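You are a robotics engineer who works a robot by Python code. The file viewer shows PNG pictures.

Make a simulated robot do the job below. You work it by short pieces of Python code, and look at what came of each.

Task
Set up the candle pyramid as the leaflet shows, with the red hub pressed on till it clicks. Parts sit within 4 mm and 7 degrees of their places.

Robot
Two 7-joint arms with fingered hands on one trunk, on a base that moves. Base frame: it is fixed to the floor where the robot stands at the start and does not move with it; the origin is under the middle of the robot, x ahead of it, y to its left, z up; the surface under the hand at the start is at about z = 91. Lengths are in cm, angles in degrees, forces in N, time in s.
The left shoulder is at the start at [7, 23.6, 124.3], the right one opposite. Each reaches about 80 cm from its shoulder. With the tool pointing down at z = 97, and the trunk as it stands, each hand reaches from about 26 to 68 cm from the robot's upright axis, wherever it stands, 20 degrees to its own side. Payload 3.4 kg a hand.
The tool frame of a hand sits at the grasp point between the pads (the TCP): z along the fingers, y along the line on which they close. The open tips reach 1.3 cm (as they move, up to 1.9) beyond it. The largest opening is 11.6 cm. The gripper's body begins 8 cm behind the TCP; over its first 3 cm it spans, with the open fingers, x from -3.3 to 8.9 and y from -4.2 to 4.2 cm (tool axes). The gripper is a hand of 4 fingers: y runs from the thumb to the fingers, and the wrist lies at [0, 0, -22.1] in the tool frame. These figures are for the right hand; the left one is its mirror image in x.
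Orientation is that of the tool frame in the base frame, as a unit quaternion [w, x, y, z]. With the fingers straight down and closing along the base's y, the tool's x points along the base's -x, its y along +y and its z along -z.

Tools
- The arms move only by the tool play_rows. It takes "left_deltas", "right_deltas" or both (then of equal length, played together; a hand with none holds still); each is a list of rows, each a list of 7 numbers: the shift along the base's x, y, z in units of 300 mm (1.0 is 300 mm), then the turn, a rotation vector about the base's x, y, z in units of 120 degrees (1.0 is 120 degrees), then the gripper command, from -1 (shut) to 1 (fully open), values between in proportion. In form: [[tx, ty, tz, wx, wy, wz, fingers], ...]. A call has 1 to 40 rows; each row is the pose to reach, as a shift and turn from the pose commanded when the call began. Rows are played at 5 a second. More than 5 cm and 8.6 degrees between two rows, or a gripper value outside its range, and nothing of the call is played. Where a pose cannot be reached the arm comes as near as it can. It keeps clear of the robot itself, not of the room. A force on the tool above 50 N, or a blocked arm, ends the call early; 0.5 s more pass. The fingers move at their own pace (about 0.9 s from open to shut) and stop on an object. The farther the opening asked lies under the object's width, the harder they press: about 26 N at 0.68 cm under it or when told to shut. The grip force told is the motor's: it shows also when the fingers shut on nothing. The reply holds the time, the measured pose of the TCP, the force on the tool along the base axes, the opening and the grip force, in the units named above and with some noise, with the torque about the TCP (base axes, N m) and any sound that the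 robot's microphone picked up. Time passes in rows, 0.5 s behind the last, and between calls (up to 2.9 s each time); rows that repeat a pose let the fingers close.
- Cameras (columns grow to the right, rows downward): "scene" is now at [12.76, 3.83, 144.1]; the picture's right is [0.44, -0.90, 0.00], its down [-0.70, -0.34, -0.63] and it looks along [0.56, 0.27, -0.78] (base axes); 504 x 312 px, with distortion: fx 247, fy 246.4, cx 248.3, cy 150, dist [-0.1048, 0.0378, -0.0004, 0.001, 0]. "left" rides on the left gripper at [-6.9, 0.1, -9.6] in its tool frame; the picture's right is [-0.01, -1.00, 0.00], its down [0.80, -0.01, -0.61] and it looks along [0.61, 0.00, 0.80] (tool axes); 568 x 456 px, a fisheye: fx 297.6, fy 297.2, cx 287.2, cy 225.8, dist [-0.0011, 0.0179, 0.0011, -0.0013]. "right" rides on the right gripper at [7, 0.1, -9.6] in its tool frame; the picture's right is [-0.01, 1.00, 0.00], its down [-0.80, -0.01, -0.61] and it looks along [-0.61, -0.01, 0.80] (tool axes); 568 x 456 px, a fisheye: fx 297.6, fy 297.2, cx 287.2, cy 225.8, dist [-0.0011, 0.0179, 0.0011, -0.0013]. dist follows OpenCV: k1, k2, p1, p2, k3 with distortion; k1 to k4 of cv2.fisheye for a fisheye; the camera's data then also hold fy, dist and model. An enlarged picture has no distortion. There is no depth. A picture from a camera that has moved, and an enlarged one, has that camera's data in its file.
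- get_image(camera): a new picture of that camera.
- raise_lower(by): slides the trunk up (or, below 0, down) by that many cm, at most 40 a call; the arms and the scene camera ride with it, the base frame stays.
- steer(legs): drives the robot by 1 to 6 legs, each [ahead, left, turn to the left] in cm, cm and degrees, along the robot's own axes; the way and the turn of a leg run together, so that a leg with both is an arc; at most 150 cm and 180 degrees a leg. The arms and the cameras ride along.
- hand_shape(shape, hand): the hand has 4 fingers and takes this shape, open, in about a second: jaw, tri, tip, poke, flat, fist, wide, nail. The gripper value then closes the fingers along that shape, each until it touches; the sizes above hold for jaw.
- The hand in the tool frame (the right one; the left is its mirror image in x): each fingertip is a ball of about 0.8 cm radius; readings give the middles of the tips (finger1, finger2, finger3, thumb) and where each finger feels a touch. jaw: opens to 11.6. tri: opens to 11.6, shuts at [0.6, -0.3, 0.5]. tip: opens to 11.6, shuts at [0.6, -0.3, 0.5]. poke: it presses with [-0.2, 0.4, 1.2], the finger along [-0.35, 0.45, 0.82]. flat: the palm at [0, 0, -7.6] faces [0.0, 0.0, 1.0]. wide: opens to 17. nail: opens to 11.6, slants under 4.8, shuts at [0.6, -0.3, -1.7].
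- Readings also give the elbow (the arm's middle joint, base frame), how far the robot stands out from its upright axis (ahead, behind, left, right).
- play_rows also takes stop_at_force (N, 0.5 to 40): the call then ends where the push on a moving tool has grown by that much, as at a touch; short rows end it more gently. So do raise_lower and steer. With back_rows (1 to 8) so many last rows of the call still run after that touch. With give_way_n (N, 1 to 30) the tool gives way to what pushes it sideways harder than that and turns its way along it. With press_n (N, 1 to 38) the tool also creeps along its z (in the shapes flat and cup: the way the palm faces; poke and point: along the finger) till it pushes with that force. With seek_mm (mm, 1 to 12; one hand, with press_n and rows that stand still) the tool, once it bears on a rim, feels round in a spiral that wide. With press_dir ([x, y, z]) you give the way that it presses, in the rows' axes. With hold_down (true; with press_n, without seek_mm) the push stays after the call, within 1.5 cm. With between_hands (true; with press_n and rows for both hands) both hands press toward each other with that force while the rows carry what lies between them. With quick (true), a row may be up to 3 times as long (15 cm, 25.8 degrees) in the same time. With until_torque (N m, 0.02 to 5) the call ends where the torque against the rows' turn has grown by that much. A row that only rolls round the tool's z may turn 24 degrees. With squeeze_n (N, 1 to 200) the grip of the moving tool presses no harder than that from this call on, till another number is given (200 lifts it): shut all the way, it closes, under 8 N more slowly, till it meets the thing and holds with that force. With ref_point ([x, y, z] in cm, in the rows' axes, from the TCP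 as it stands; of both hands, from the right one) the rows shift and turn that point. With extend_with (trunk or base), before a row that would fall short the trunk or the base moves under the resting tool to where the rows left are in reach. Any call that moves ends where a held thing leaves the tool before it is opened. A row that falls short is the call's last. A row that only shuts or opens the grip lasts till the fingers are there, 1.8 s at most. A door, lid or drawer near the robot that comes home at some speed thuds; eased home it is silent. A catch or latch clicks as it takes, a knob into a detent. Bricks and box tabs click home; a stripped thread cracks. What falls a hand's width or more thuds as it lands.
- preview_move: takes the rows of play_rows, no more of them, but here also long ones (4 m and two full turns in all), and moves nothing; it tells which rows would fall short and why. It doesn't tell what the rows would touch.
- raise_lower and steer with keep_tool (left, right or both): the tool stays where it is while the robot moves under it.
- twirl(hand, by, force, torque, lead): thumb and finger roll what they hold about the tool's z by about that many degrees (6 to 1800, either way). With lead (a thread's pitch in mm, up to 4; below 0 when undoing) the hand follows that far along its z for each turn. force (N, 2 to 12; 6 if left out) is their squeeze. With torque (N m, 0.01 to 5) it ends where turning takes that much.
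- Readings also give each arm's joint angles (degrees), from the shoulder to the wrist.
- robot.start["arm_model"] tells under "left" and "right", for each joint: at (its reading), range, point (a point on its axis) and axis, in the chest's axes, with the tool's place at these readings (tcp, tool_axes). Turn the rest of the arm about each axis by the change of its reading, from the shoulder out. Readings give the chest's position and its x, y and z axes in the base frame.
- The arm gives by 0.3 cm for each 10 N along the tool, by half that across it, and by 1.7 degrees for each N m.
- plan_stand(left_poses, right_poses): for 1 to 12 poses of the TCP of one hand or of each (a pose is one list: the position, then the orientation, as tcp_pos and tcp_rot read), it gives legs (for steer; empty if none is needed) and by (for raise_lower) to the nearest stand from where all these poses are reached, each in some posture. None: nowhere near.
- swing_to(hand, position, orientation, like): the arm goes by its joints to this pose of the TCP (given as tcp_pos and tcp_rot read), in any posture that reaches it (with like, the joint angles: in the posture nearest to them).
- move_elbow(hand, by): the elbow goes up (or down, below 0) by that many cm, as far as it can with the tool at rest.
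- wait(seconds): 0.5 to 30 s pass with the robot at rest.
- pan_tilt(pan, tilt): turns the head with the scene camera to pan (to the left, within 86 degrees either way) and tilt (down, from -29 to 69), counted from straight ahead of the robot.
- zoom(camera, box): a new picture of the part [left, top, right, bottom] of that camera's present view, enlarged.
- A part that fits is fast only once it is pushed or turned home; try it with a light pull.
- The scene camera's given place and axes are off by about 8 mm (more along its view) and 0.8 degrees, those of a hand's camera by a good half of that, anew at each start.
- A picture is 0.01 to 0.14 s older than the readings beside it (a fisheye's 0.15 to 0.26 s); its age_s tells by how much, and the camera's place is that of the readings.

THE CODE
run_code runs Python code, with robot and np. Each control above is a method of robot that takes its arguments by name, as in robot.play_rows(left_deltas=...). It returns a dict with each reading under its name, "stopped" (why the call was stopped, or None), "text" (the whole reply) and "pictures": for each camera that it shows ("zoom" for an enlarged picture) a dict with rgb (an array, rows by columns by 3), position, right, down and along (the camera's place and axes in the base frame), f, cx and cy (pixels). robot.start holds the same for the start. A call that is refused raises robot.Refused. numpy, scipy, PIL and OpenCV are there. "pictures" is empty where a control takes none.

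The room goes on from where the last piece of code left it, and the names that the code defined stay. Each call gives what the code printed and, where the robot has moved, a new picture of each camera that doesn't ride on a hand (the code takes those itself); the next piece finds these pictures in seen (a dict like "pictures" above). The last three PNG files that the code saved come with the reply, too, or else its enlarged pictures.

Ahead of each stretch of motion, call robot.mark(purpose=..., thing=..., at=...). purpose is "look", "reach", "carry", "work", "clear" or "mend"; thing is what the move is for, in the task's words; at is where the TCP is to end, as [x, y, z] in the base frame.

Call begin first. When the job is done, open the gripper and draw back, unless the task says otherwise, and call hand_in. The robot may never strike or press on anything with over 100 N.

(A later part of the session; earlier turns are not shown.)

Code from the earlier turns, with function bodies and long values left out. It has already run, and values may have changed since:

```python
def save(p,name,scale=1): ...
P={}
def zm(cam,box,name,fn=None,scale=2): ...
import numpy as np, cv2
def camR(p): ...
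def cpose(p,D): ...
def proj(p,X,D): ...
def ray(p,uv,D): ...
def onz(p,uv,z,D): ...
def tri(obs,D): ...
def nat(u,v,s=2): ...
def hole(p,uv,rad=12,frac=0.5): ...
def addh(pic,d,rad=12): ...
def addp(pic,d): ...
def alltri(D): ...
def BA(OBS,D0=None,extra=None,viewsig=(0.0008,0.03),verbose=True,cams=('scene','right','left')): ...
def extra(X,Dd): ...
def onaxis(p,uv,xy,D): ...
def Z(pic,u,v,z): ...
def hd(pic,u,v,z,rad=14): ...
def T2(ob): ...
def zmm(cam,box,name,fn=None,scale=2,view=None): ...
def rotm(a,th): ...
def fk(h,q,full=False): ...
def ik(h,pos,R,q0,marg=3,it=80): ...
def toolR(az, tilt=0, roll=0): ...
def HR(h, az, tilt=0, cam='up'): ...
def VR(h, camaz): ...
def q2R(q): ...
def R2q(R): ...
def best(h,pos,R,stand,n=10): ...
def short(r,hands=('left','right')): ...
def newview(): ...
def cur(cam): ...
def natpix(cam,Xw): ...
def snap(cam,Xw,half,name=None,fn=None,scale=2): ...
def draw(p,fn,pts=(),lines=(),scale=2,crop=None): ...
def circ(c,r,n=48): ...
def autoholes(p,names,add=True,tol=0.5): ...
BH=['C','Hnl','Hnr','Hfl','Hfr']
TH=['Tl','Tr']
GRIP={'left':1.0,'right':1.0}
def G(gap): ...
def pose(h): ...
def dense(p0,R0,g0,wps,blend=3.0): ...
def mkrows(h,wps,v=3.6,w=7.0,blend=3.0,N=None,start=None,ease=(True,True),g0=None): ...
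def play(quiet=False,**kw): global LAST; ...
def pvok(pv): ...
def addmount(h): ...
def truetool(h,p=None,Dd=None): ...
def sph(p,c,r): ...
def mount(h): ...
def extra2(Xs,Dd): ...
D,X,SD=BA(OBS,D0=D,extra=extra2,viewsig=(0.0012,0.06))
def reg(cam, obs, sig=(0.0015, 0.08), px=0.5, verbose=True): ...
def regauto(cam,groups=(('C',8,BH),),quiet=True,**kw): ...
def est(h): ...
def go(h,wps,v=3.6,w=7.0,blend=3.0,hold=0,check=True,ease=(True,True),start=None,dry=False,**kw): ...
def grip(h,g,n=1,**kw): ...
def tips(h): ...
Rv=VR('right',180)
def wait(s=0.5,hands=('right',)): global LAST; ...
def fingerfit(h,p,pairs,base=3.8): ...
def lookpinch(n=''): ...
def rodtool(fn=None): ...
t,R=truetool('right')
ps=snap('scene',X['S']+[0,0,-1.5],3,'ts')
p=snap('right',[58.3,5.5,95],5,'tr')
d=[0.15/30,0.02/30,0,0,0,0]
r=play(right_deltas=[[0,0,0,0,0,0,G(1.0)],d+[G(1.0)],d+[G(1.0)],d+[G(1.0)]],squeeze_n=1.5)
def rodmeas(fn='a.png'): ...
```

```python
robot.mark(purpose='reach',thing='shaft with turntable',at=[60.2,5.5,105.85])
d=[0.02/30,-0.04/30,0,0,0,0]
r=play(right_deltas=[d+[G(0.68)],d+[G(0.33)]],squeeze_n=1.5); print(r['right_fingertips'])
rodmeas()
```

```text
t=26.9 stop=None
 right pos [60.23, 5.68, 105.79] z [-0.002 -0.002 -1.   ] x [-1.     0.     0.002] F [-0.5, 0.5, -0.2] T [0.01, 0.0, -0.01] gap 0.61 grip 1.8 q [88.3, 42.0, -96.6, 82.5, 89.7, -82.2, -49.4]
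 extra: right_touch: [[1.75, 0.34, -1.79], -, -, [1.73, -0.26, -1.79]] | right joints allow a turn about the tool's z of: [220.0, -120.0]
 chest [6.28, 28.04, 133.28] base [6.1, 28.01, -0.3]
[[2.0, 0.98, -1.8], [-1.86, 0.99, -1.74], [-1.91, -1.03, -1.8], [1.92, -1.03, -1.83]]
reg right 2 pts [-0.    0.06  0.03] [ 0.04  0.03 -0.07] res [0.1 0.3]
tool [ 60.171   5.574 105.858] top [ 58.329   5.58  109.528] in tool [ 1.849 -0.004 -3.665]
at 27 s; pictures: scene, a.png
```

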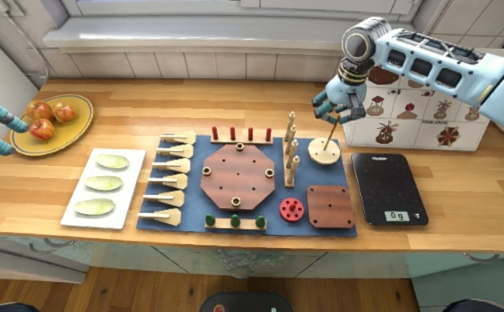

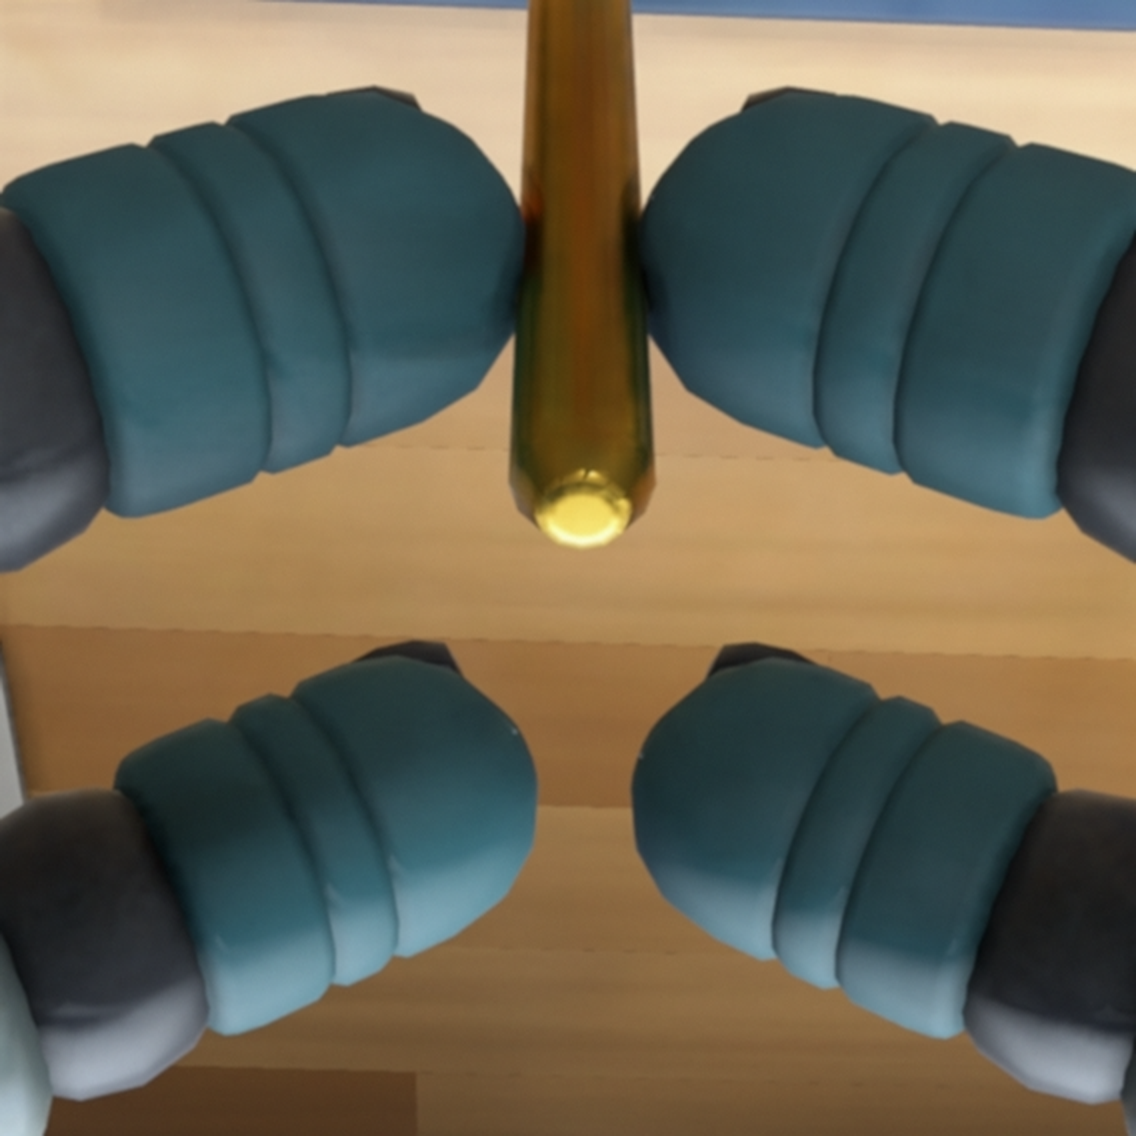

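```python
print(rodtool())
r=wait(0.8); print(r['right_fingertips']); print(rodtool()); rodmeas()
```

```text
(array([291.75, 263.23]), array([273, 252,  38,  21, 510], dtype=int32))
t=27.7 stop=None
 right pos [60.22, 5.68, 105.8] z [-0.002 -0.002 -1.   ] x [-1.     0.     0.002] F [0.2, 0.4, -0.4] T [0.0, 0.0, 0.01] gap 0.56 grip 1.9 q [88.3, 42.0, -96.6, 82.5, 89.7, -82.2, -49.4]
 extra: left_mean force: [0.04, 0.15, 0.15] | right_mean force: [0.37, 0.15, -0.34] | right_touch: [[1.82, 0.25, -1.84], -, -, [1.76, -0.31, -1.78]]
 chest [6.28, 28.04, 133.28] base [6.1, 28.01, -0.3]
[[2.0, 0.98, -1.8], [-1.86, 0.99, -1.74], [-1.91, -1.03, -1.8], [1.92, -1.03, -1.83]]
(array([291.81, 261.79]), array([273, 250,  38,  24, 565], dtype=int32))
reg right 2 pts [-0.01  0.06  0.02] [ 0.04  0.03 -0.06] res [0.1 0.3]
tool [ 60.169   5.573 105.863] top [ 58.332   5.58  109.528] in tool [ 1.845 -0.004 -3.661]
at 28 s; pictures: scene, a.png
```

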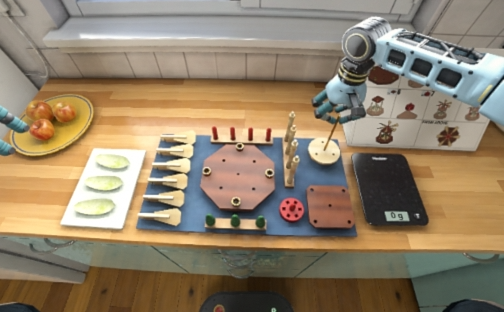

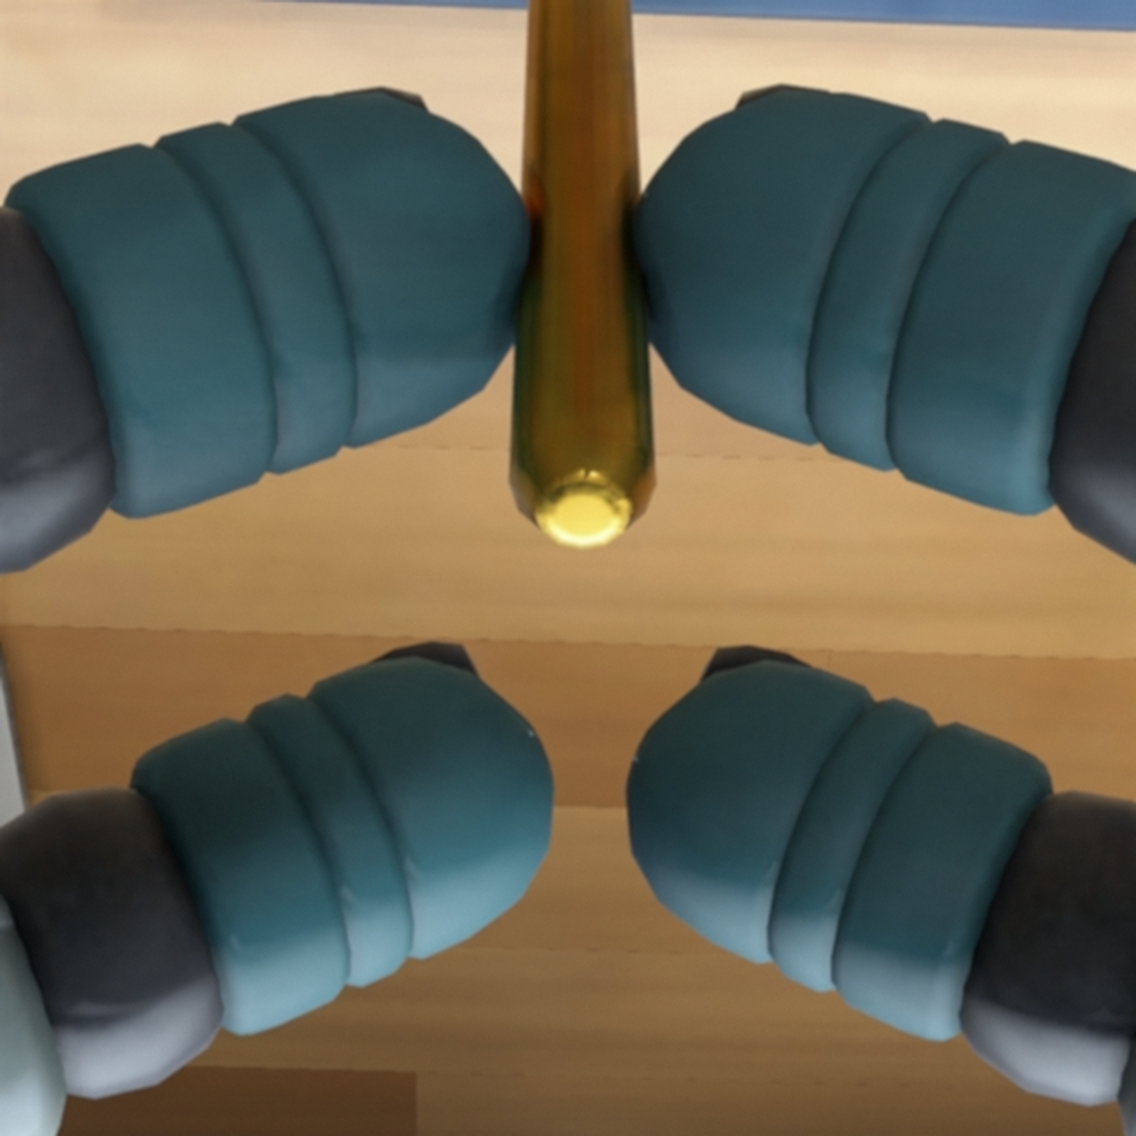

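```python
t,R=est('right'); tgt=np.array([X['C'][0]+1.845,X['C'][1],t[2]+2.9])
robot.mark(purpose='carry',thing='shaft with turntable',at=(tgt-[0,0,2.3]).round(1).tolist())
r=go('right',[(t+[0,0,14.7],None,None),([tgt[0],tgt[1],t[2]+14.7],None,None),(tgt,None,None)],v=4.0,blend=5.0,hold=1)
print(r['right_fingertips'],rodtool('a.png'))
regauto('scene')
p=snap('right',X['C']+[0,0,3],7.5,'tr'); draw(p,'b.png',pts=[X[n] for n in BH])
p=snap('scene',X['C']+[0,0,5],8,'ts'); draw(p,'c.png',pts=[X[n] for n in BH])
```

```text
t=29.0 stop=stopped in row 5 (right hand): the held thing left the tool; the commanded pose is now the measured one
 right pos [60.26, 5.58, 110.96] z [ 0.  0. -1.] x [-1.  0.  0.] F [0.2, -0.3, 0.0] T [0.02, 0.0, 0.02] gap 0.33 grip 0.1 q [92.7, 42.7, -93.8, 83.4, 92.1, -88.1, -49.3]
 extra: right joints allow a turn about the tool's z of: [220.0, -120.0] | stopped in row 5 (right hand): the held thing left the tool; the commanded pose is now the measured one
 chest [6.47, 28.01, 133.28] base [6.1, 28.01, -0.3]
[[2.0, 0.98, -1.8], [-1.91, 0.94, -1.75], [-1.92, -1.03, -1.76], [1.86, -0.98, -1.66]] None
reg scene 5 pts [ 0.   -0.03  0.01] [-0.02 -0.    0.  ] res [0.1 0.1 0.1 0.  0.1]
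at 29 s; pictures: scene, a.png, b.png, c.png
```

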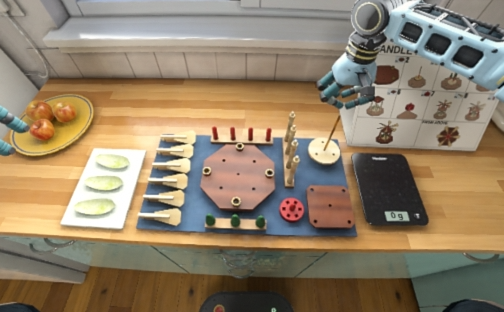

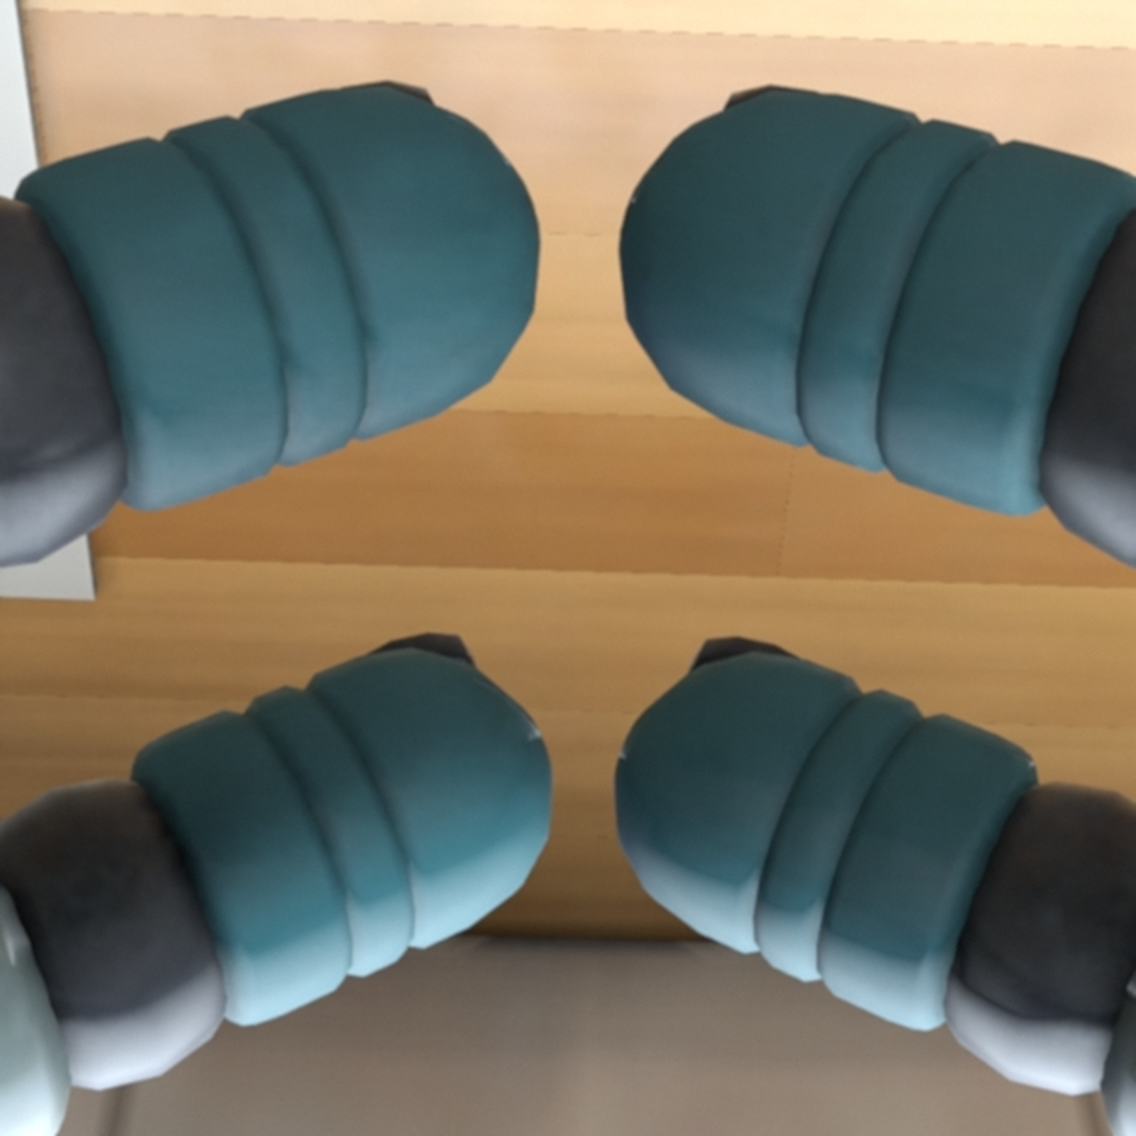

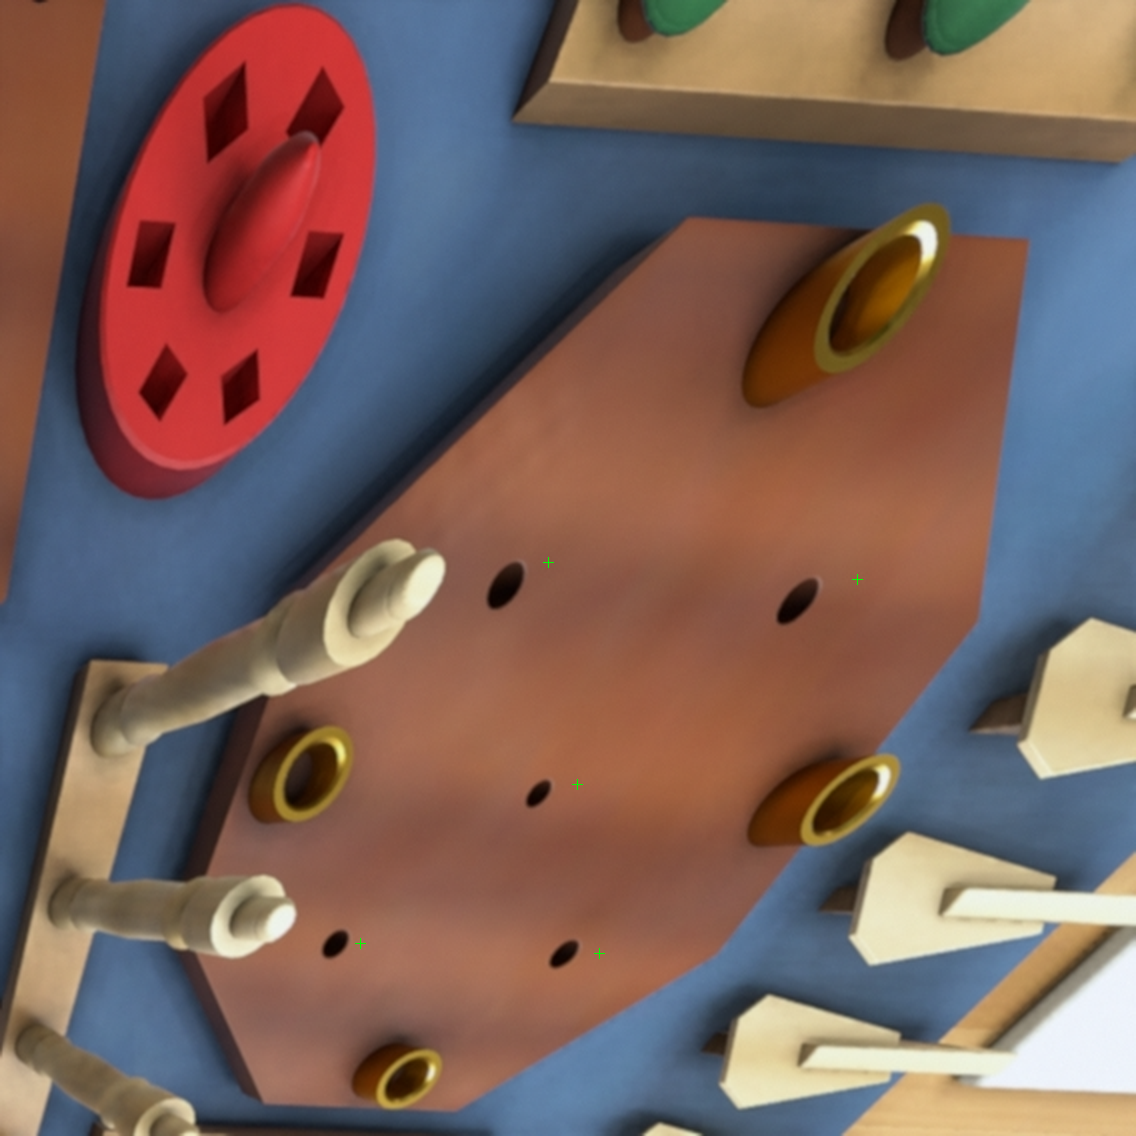

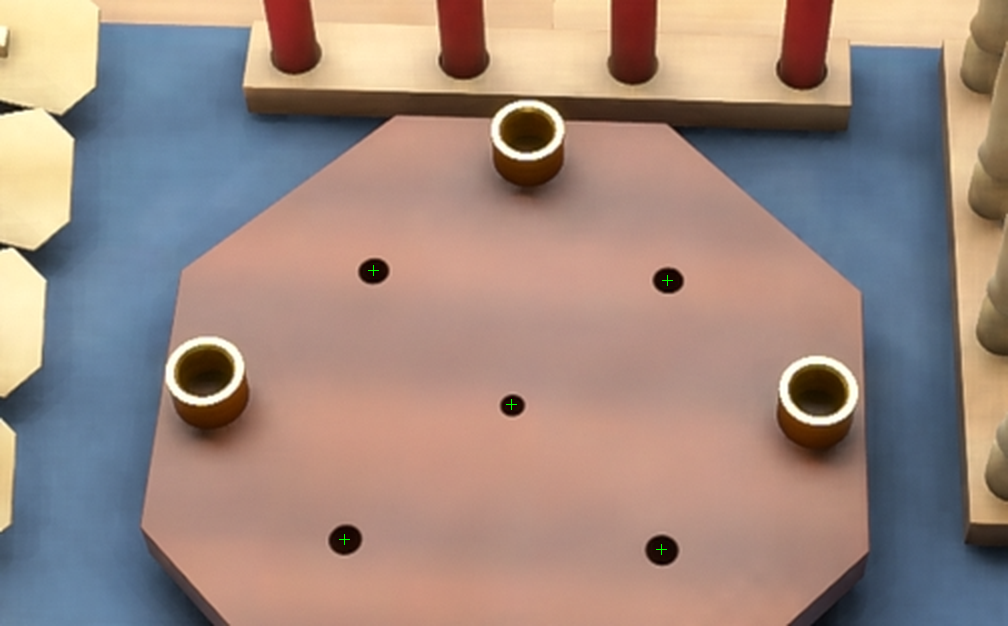

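```python
p=snap('scene',[58.3,5.5,102],9,'ts'); draw(p,'a.png',lines=[circ([58.33,5.48,X['Tl'][2]],4.5),[X['S'],X['S']-[0,0,14]]],pts=[X['Tl'],X['Tr']])
print(pose('right'))
```

```text
(array([ 60.26,   5.58, 110.96]), array([[-1.,  0.,  0.],
       [ 0.,  1.,  0.],
       [ 0.,  0., -1.]]))
at 29 s; pictures: a.png
```

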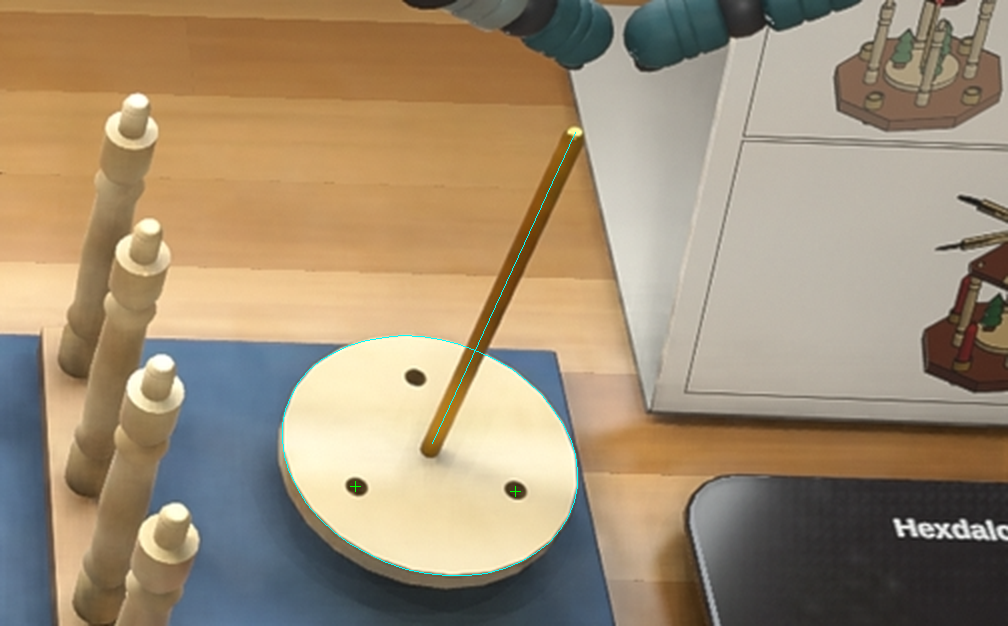

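```python
robot.mark(purpose='mend',thing='shaft with turntable',at=[60.4,5.6,104.6])
t,R=pose('right'); tg=np.array([60.38,5.60,104.6])
r=go('right',[([tg[0],tg[1],t[2]-0.5],Rv,G(1.5)),(tg+[0,0,1],None,None),(tg,None,G(1.1))],start=(t,R),v=2.0,blend=1,hold=2,squeeze_n=6)
regauto('right',[('C',8,BH),('Tl',6,TH)])
t,R=truetool('right'); print(t)
p=snap('right',X['S']-[0,0,1.5],3,'tr'); draw(p,'a.png',pts=[X['S']])
p=snap('right',[58.3,5.5,95],5,'tr2'); draw(p,'b.png',pts=[X['Tl'],X['Tr'],X['M_fr']],lines=[circ([58.33,5.48,X['Tl'][2]],4.5)])
print(R.T@(X['S']-t),R.T@(X['S']-[0,0,3]-t))
```

```text
t=31.0 stop=None
 right pos [60.33, 5.81, 104.57] z [ 0.002  0.    -1.   ] x [-1.     0.    -0.002] F [0.0, -0.3, 1.1] T [0.0, 0.01, 0.03] gap 1.11 grip 0.1 q [87.3, 41.4, -97.4, 81.5, 89.2, -80.5, -49.6]
 extra: left_mean force: [0.26, 0.05, -0.19] | right_mean force: [0.08, -0.22, 0.12] | right joints allow a turn about the tool's z of: [220.0, -120.0]
 chest [6.32, 28.09, 133.22] base [6.1, 28.01, -0.3]
reg right 3 pts [ 0.04  0.09 -0.12] [ 0.04 -0.07 -0.08] res [0.4 0.  0.2]
[ 60.34926575   5.66699701 104.73349535]
[ 2.01811437 -0.19978021 -4.79622146] [ 2.02196296 -0.19314269 -1.79623127]
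at 31 s; pictures: scene, a.png, b.png
```

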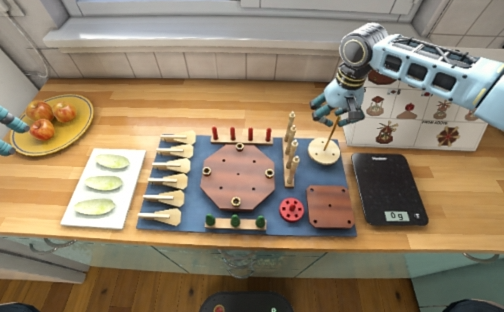

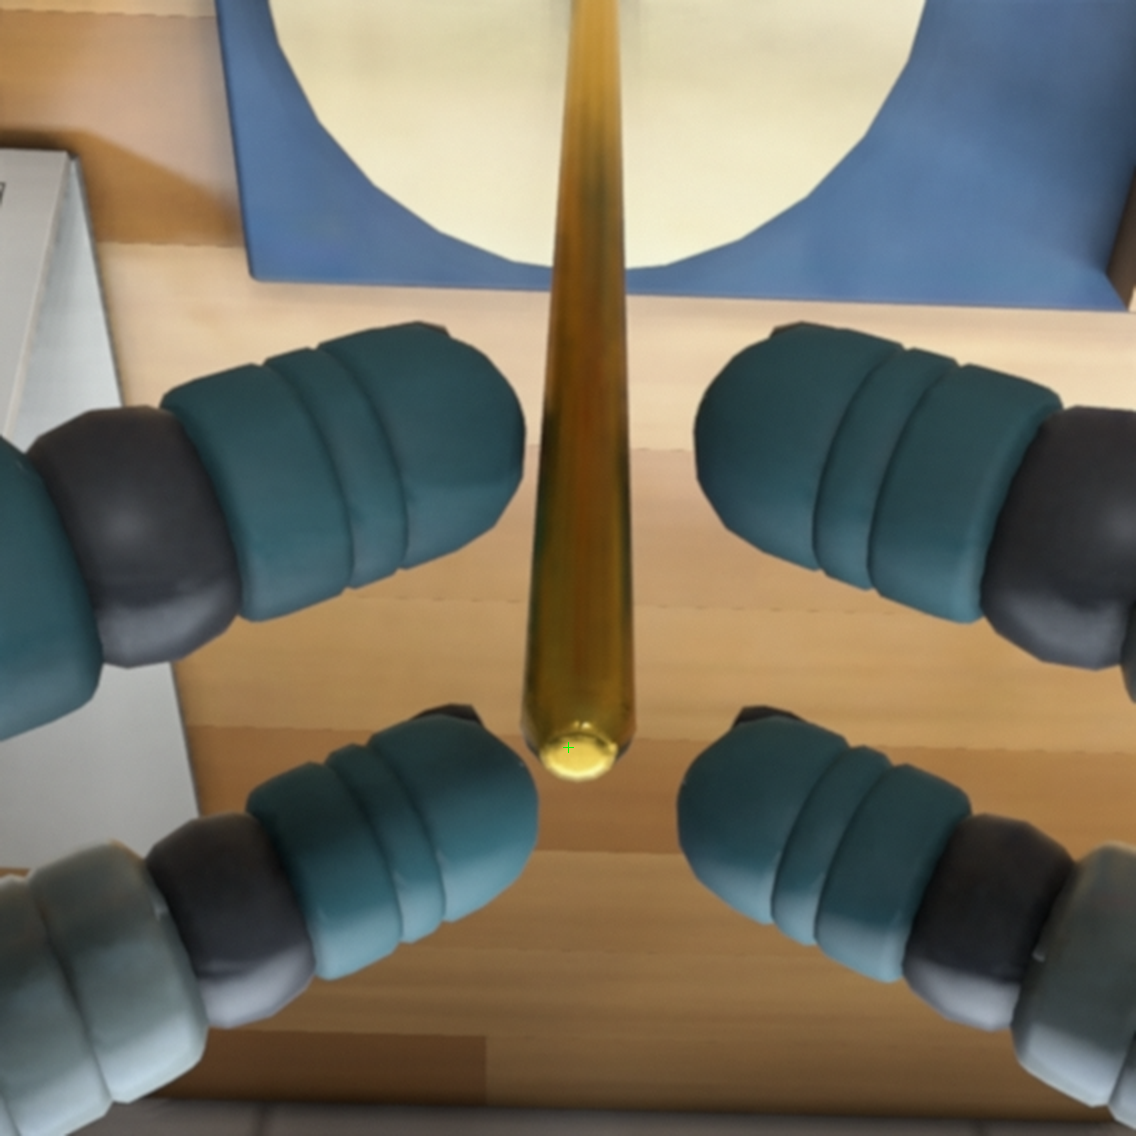

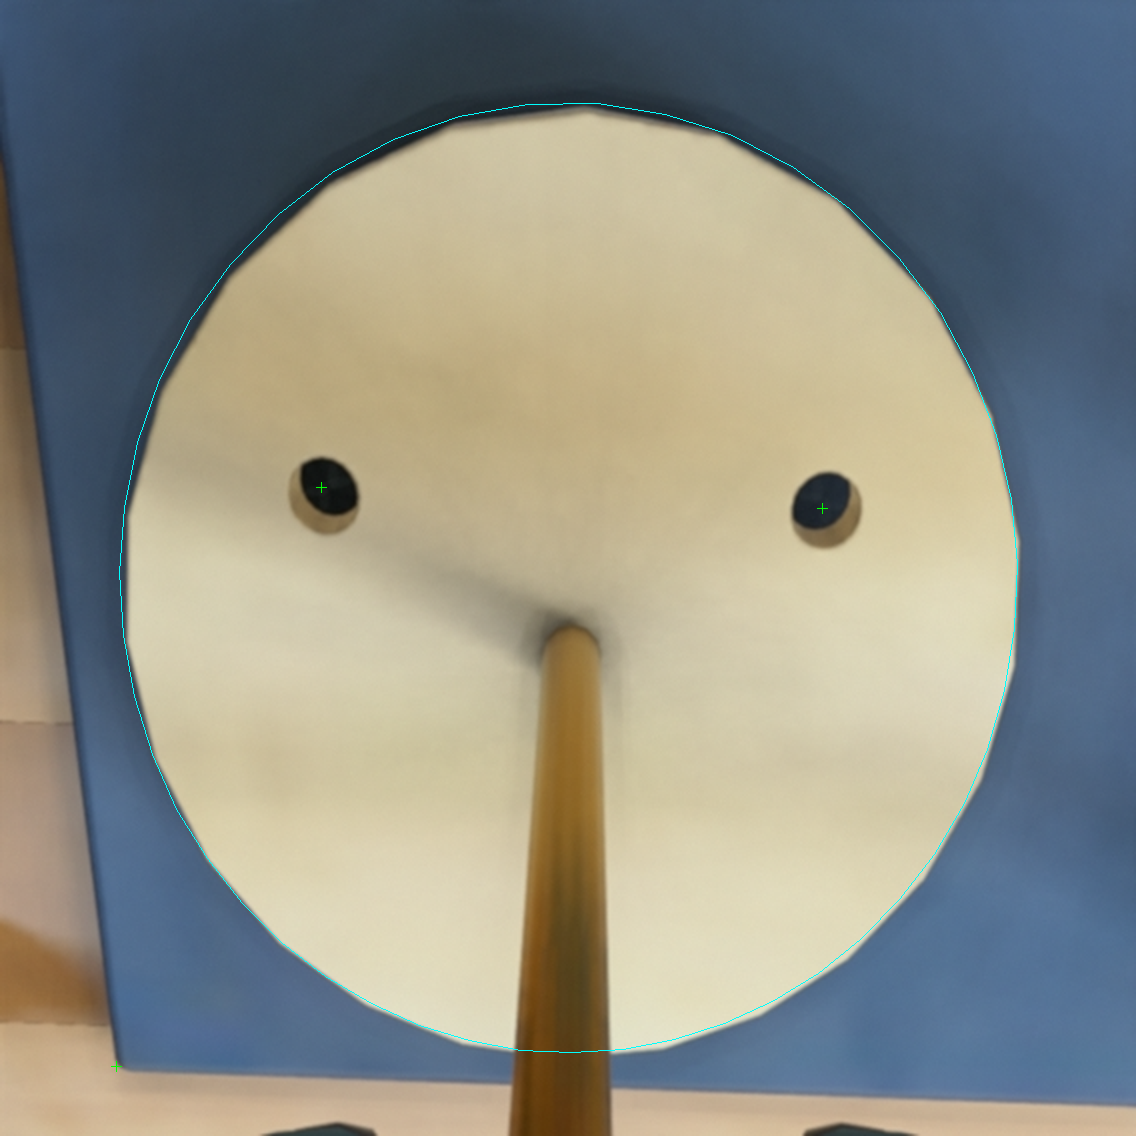

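```python
d=[0.02/30,-0.14/30,0,0,0,0]
r=play(right_deltas=[d+[G(1.1)],d+[G(0.7)],d+[G(0.25)],d+[G(0.25)]],squeeze_n=6); print(r['right_fingertips'])
def fixz(fn=None,box=(217,190,357,350)):
    p=robot.zoom(camera='right',box=list(box))['pictures']['zoom']; p['cam']='right'; p['view']=cur('right')['view']
    if fn: save(p,fn,2)
    return p
p1=fixz('a.png')
r=wait(0.6); print(r['right_fingertips']); p2=fixz('b.png')
```

```text
t=32.4 stop=None
 right pos [60.4, 5.61, 104.6] z [ 0.002  0.    -1.   ] x [-1.     0.    -0.002] F [0.4, 0.7, 0.1] T [-0.01, 0.0, -0.02] gap 0.41 grip 3.3 q [87.3, 41.6, -97.4, 81.6, 89.2, -80.5, -49.7]
 extra: left_mean force: [0.12, -0.06, -0.09] | right_mean force: [0.38, -0.09, -0.21] | right_touch: [[2.02, 0.27, -1.84], -, -, [2.0, -0.39, -1.77]] | right joints allow a turn about the tool's z of: [220.0, -120.0]
 chest [6.33, 28.09, 133.22] base [6.1, 28.01, -0.3]
[[1.88, 0.95, -1.84], [-1.89, 0.85, -1.91], [-1.86, -0.74, -1.95], [1.99, -0.92, -1.88]]
t=33.0 stop=None
 right pos [60.4, 5.6, 104.62] z [ 0.002  0.    -1.   ] x [-1.     0.    -0.002] F [0.0, 0.2, 0.1] T [0.01, -0.02, 0.0] gap 0.33 grip 3.8 q [87.3, 41.6, -97.4, 81.6, 89.2, -80.5, -49.7]
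 extra: left_mean force: [-0.38, 0.05, 0.09] | right_mean force: [-0.39, -0.04, -0.13] | right_touch: [[1.94, 0.34, -1.81], -, -, [1.94, -0.24, -1.72]]
 chest [6.32, 28.09, 133.22] base [6.1, 28.01, -0.3]
[[1.88, 0.95, -1.84], [-1.89, 0.85, -1.91], [-1.86, -0.74, -1.95], [1.99, -0.92, -1.88]]
at 33 s; pictures: scene, a.png, b.png
```

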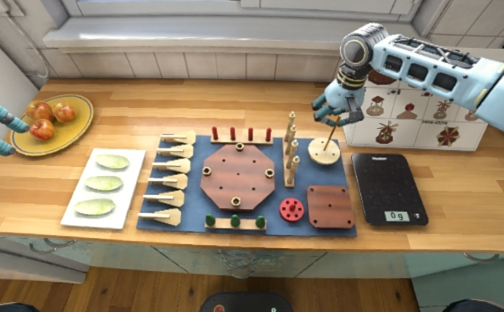

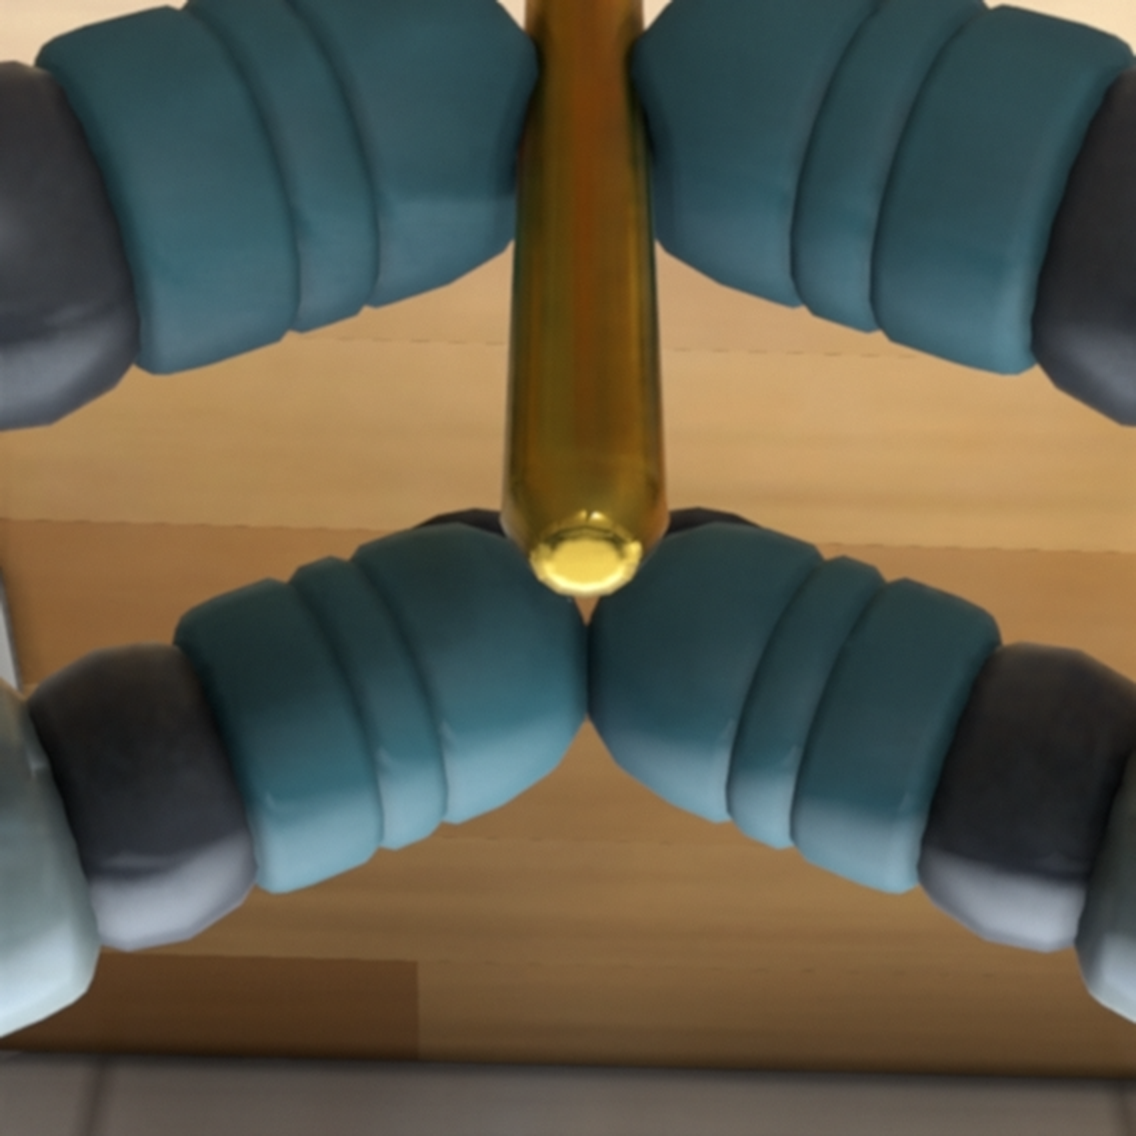

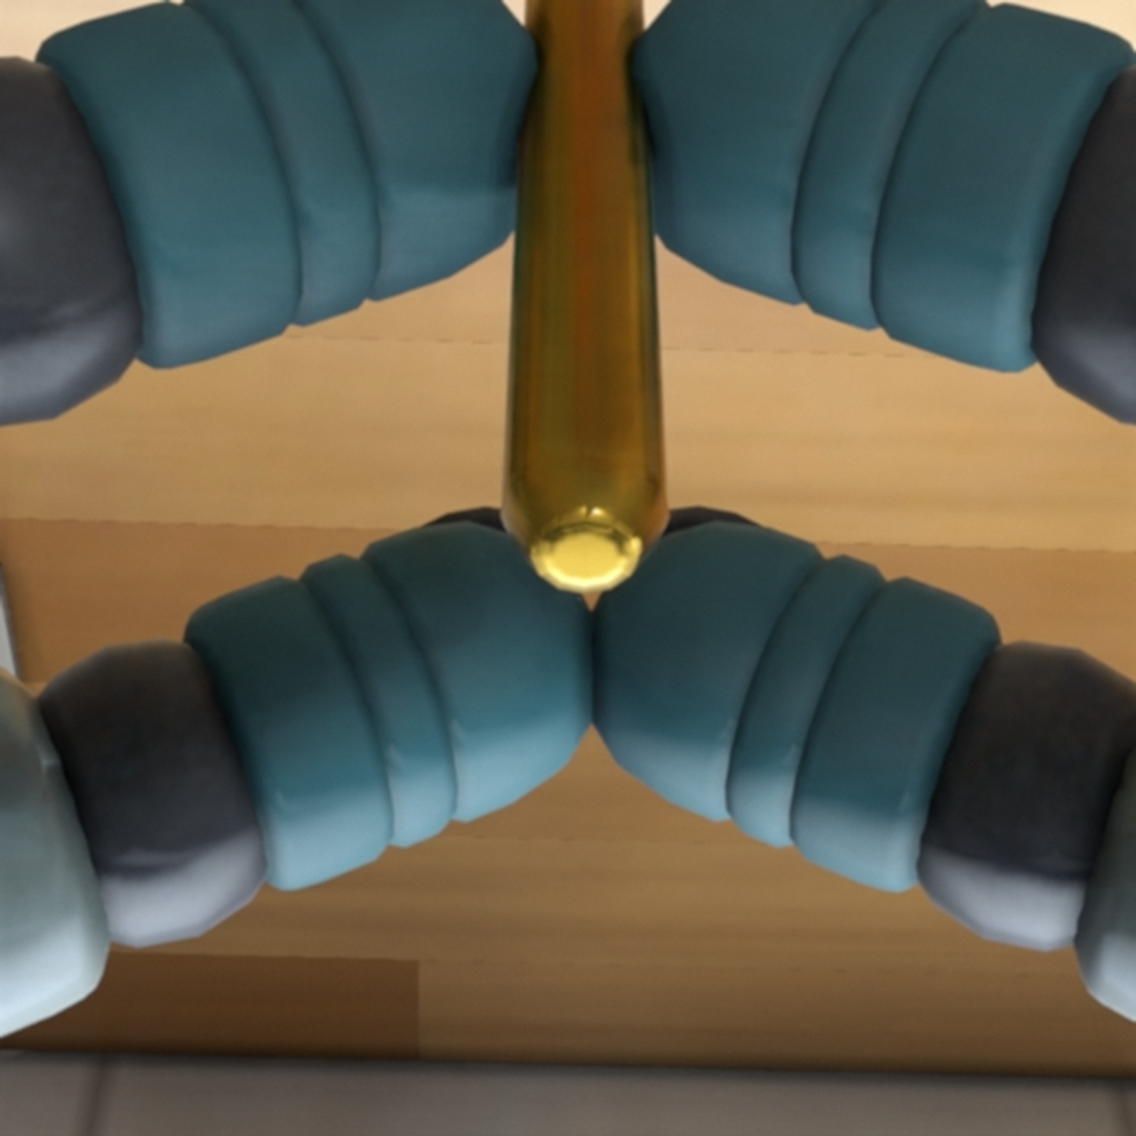

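```python
robot.mark(purpose='carry',thing='shaft with turntable',at=[53.2,29.9,105.3])
g=GRIP['right']
r=play(right_deltas=[[0,0,z/30,0,0,0,g] for z in (0.1,0.35,0.7,1.05,1.2)]); print(r['right_fingertips'])
p3=fixz('a.png')
regauto('scene')
p=snap('scene',[58.3,5.5,102],9,'ts'); draw(p,'b.png',lines=[circ([58.33,5.48,X['Tl'][2]+1.2],4.5),[X['S']+[0,0,1.2],X['S']-[0,0,13]]])
```

```text
t=34.3 stop=None
 right pos [60.42, 5.6, 105.7] z [ 0.002  0.    -1.   ] x [-1.     0.    -0.002] F [-0.3, 0.0, -0.3] T [0.01, -0.04, -0.01] gap 0.25 grip 0.4 q [88.2, 41.9, -96.7, 82.0, 89.6, -81.8, -49.8]
 extra: right_touch: [[2.0, 0.3, -1.61], -, -, [2.0, -0.25, -1.66]] | right joints allow a turn about the tool's z of: [220.0, -120.0]
 chest [6.32, 28.09, 133.22] base [6.1, 28.01, -0.3]
[[1.87, 1.08, -1.69], [-1.93, 0.92, -1.84], [-1.87, -0.84, -1.81], [1.95, -0.89, -1.66]]
reg scene 5 pts [ 0.02 -0.01  0.01] [-0.01 -0.02  0.02] res [0.  0.1 0.2 0.1 0.1]
at 34 s; pictures: scene, a.png, b.png
```

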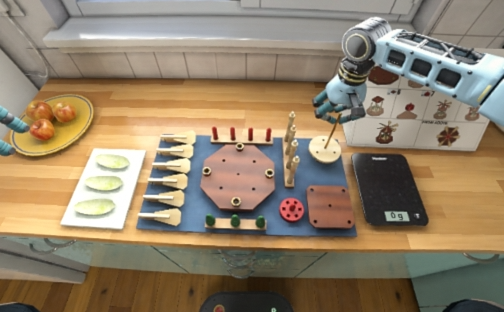

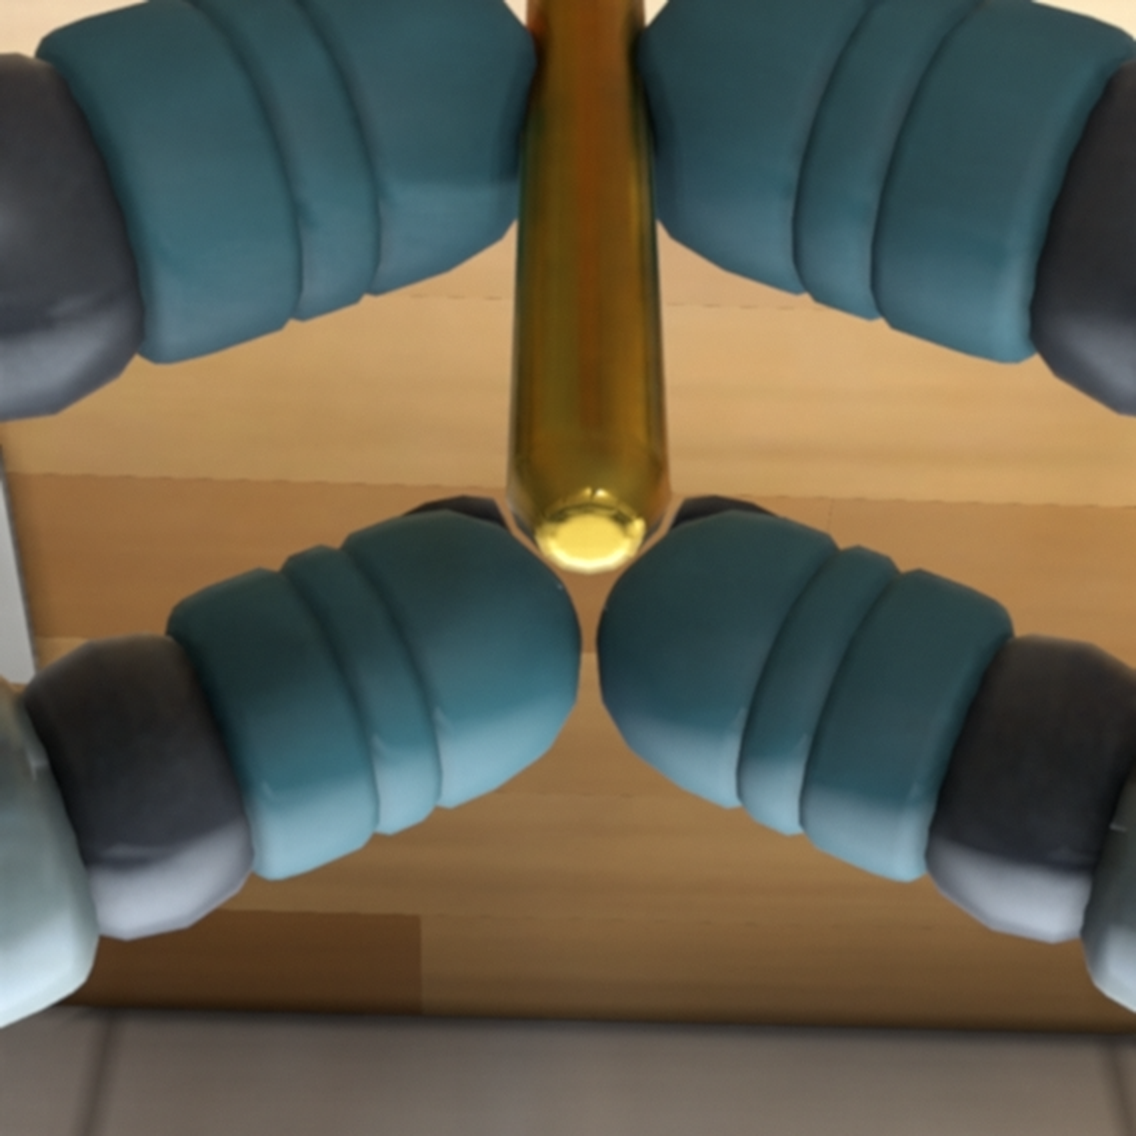

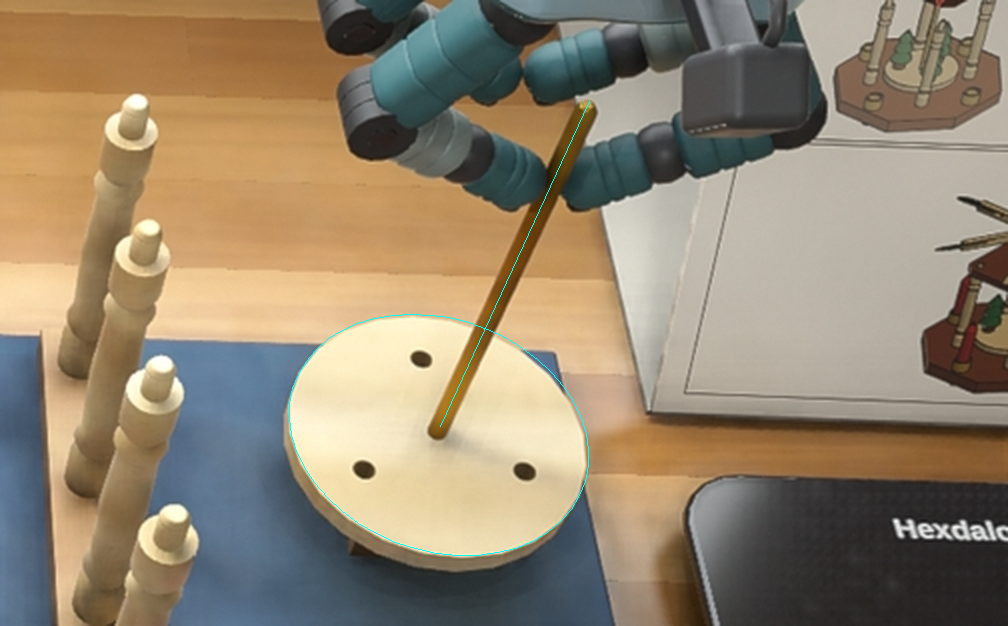

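```python
def toptrack(p):
    im=np.asarray(p['rgb']).astype(float); m=((im[...,0]>200)&(im[...,1]>180)&(im[...,0]-im[...,2]>60)&(im[...,0]-im[...,1]<32)).astype(np.uint8)
    m[:180]=0; m[:,:255]=0; m[:,335:]=0; m[380:]=0
    m=cv2.morphologyEx(m,cv2.MORPH_CLOSE,np.ones((5,5),np.uint8))
    n,l,st,ce=cv2.connectedComponentsWithStats(m)
    if n<2: return None
    k=1+np.argmax(st[1:,4]); return ce[k].round(2),st[k]
print(toptrack(p2),toptrack(p3))
r=wait(1.0); print(r['right_fingertips']); p4=fixz('a.png'); print(toptrack(p4))
```

```text
(array([294.14, 284.36]), array([270, 270,  50,  25, 592], dtype=int32)) (array([295.86, 272.02]), array([271, 258,  51,  28, 929], dtype=int32))
t=35.3 stop=None
 right pos [60.42, 5.58, 105.69] z [ 0.002  0.    -1.   ] x [-1.     0.    -0.002] F [0.0, -0.3, -0.6] T [0.02, -0.04, 0.02] gap 0.22 grip 0.2 q [88.2, 41.9, -96.7, 81.9, 89.6, -81.9, -49.8]
 extra: left_mean force: [0.05, -0.05, 0.08] | right_mean force: [-0.26, 0.14, -0.55] | right_touch: [[2.0, 0.28, -1.75], -, -, [2.09, -0.24, -1.75]]
 chest [6.33, 28.09, 133.22] base [6.1, 28.01, -0.3]
[[1.87, 1.08, -1.69], [-1.89, 0.92, -1.75], [-1.87, -0.84, -1.81], [1.95, -0.89, -1.66]]
(array([298.57, 263.32]), array([274, 251,  50,  25, 846], dtype=int32))
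at 35 s; pictures: scene, a.png
```

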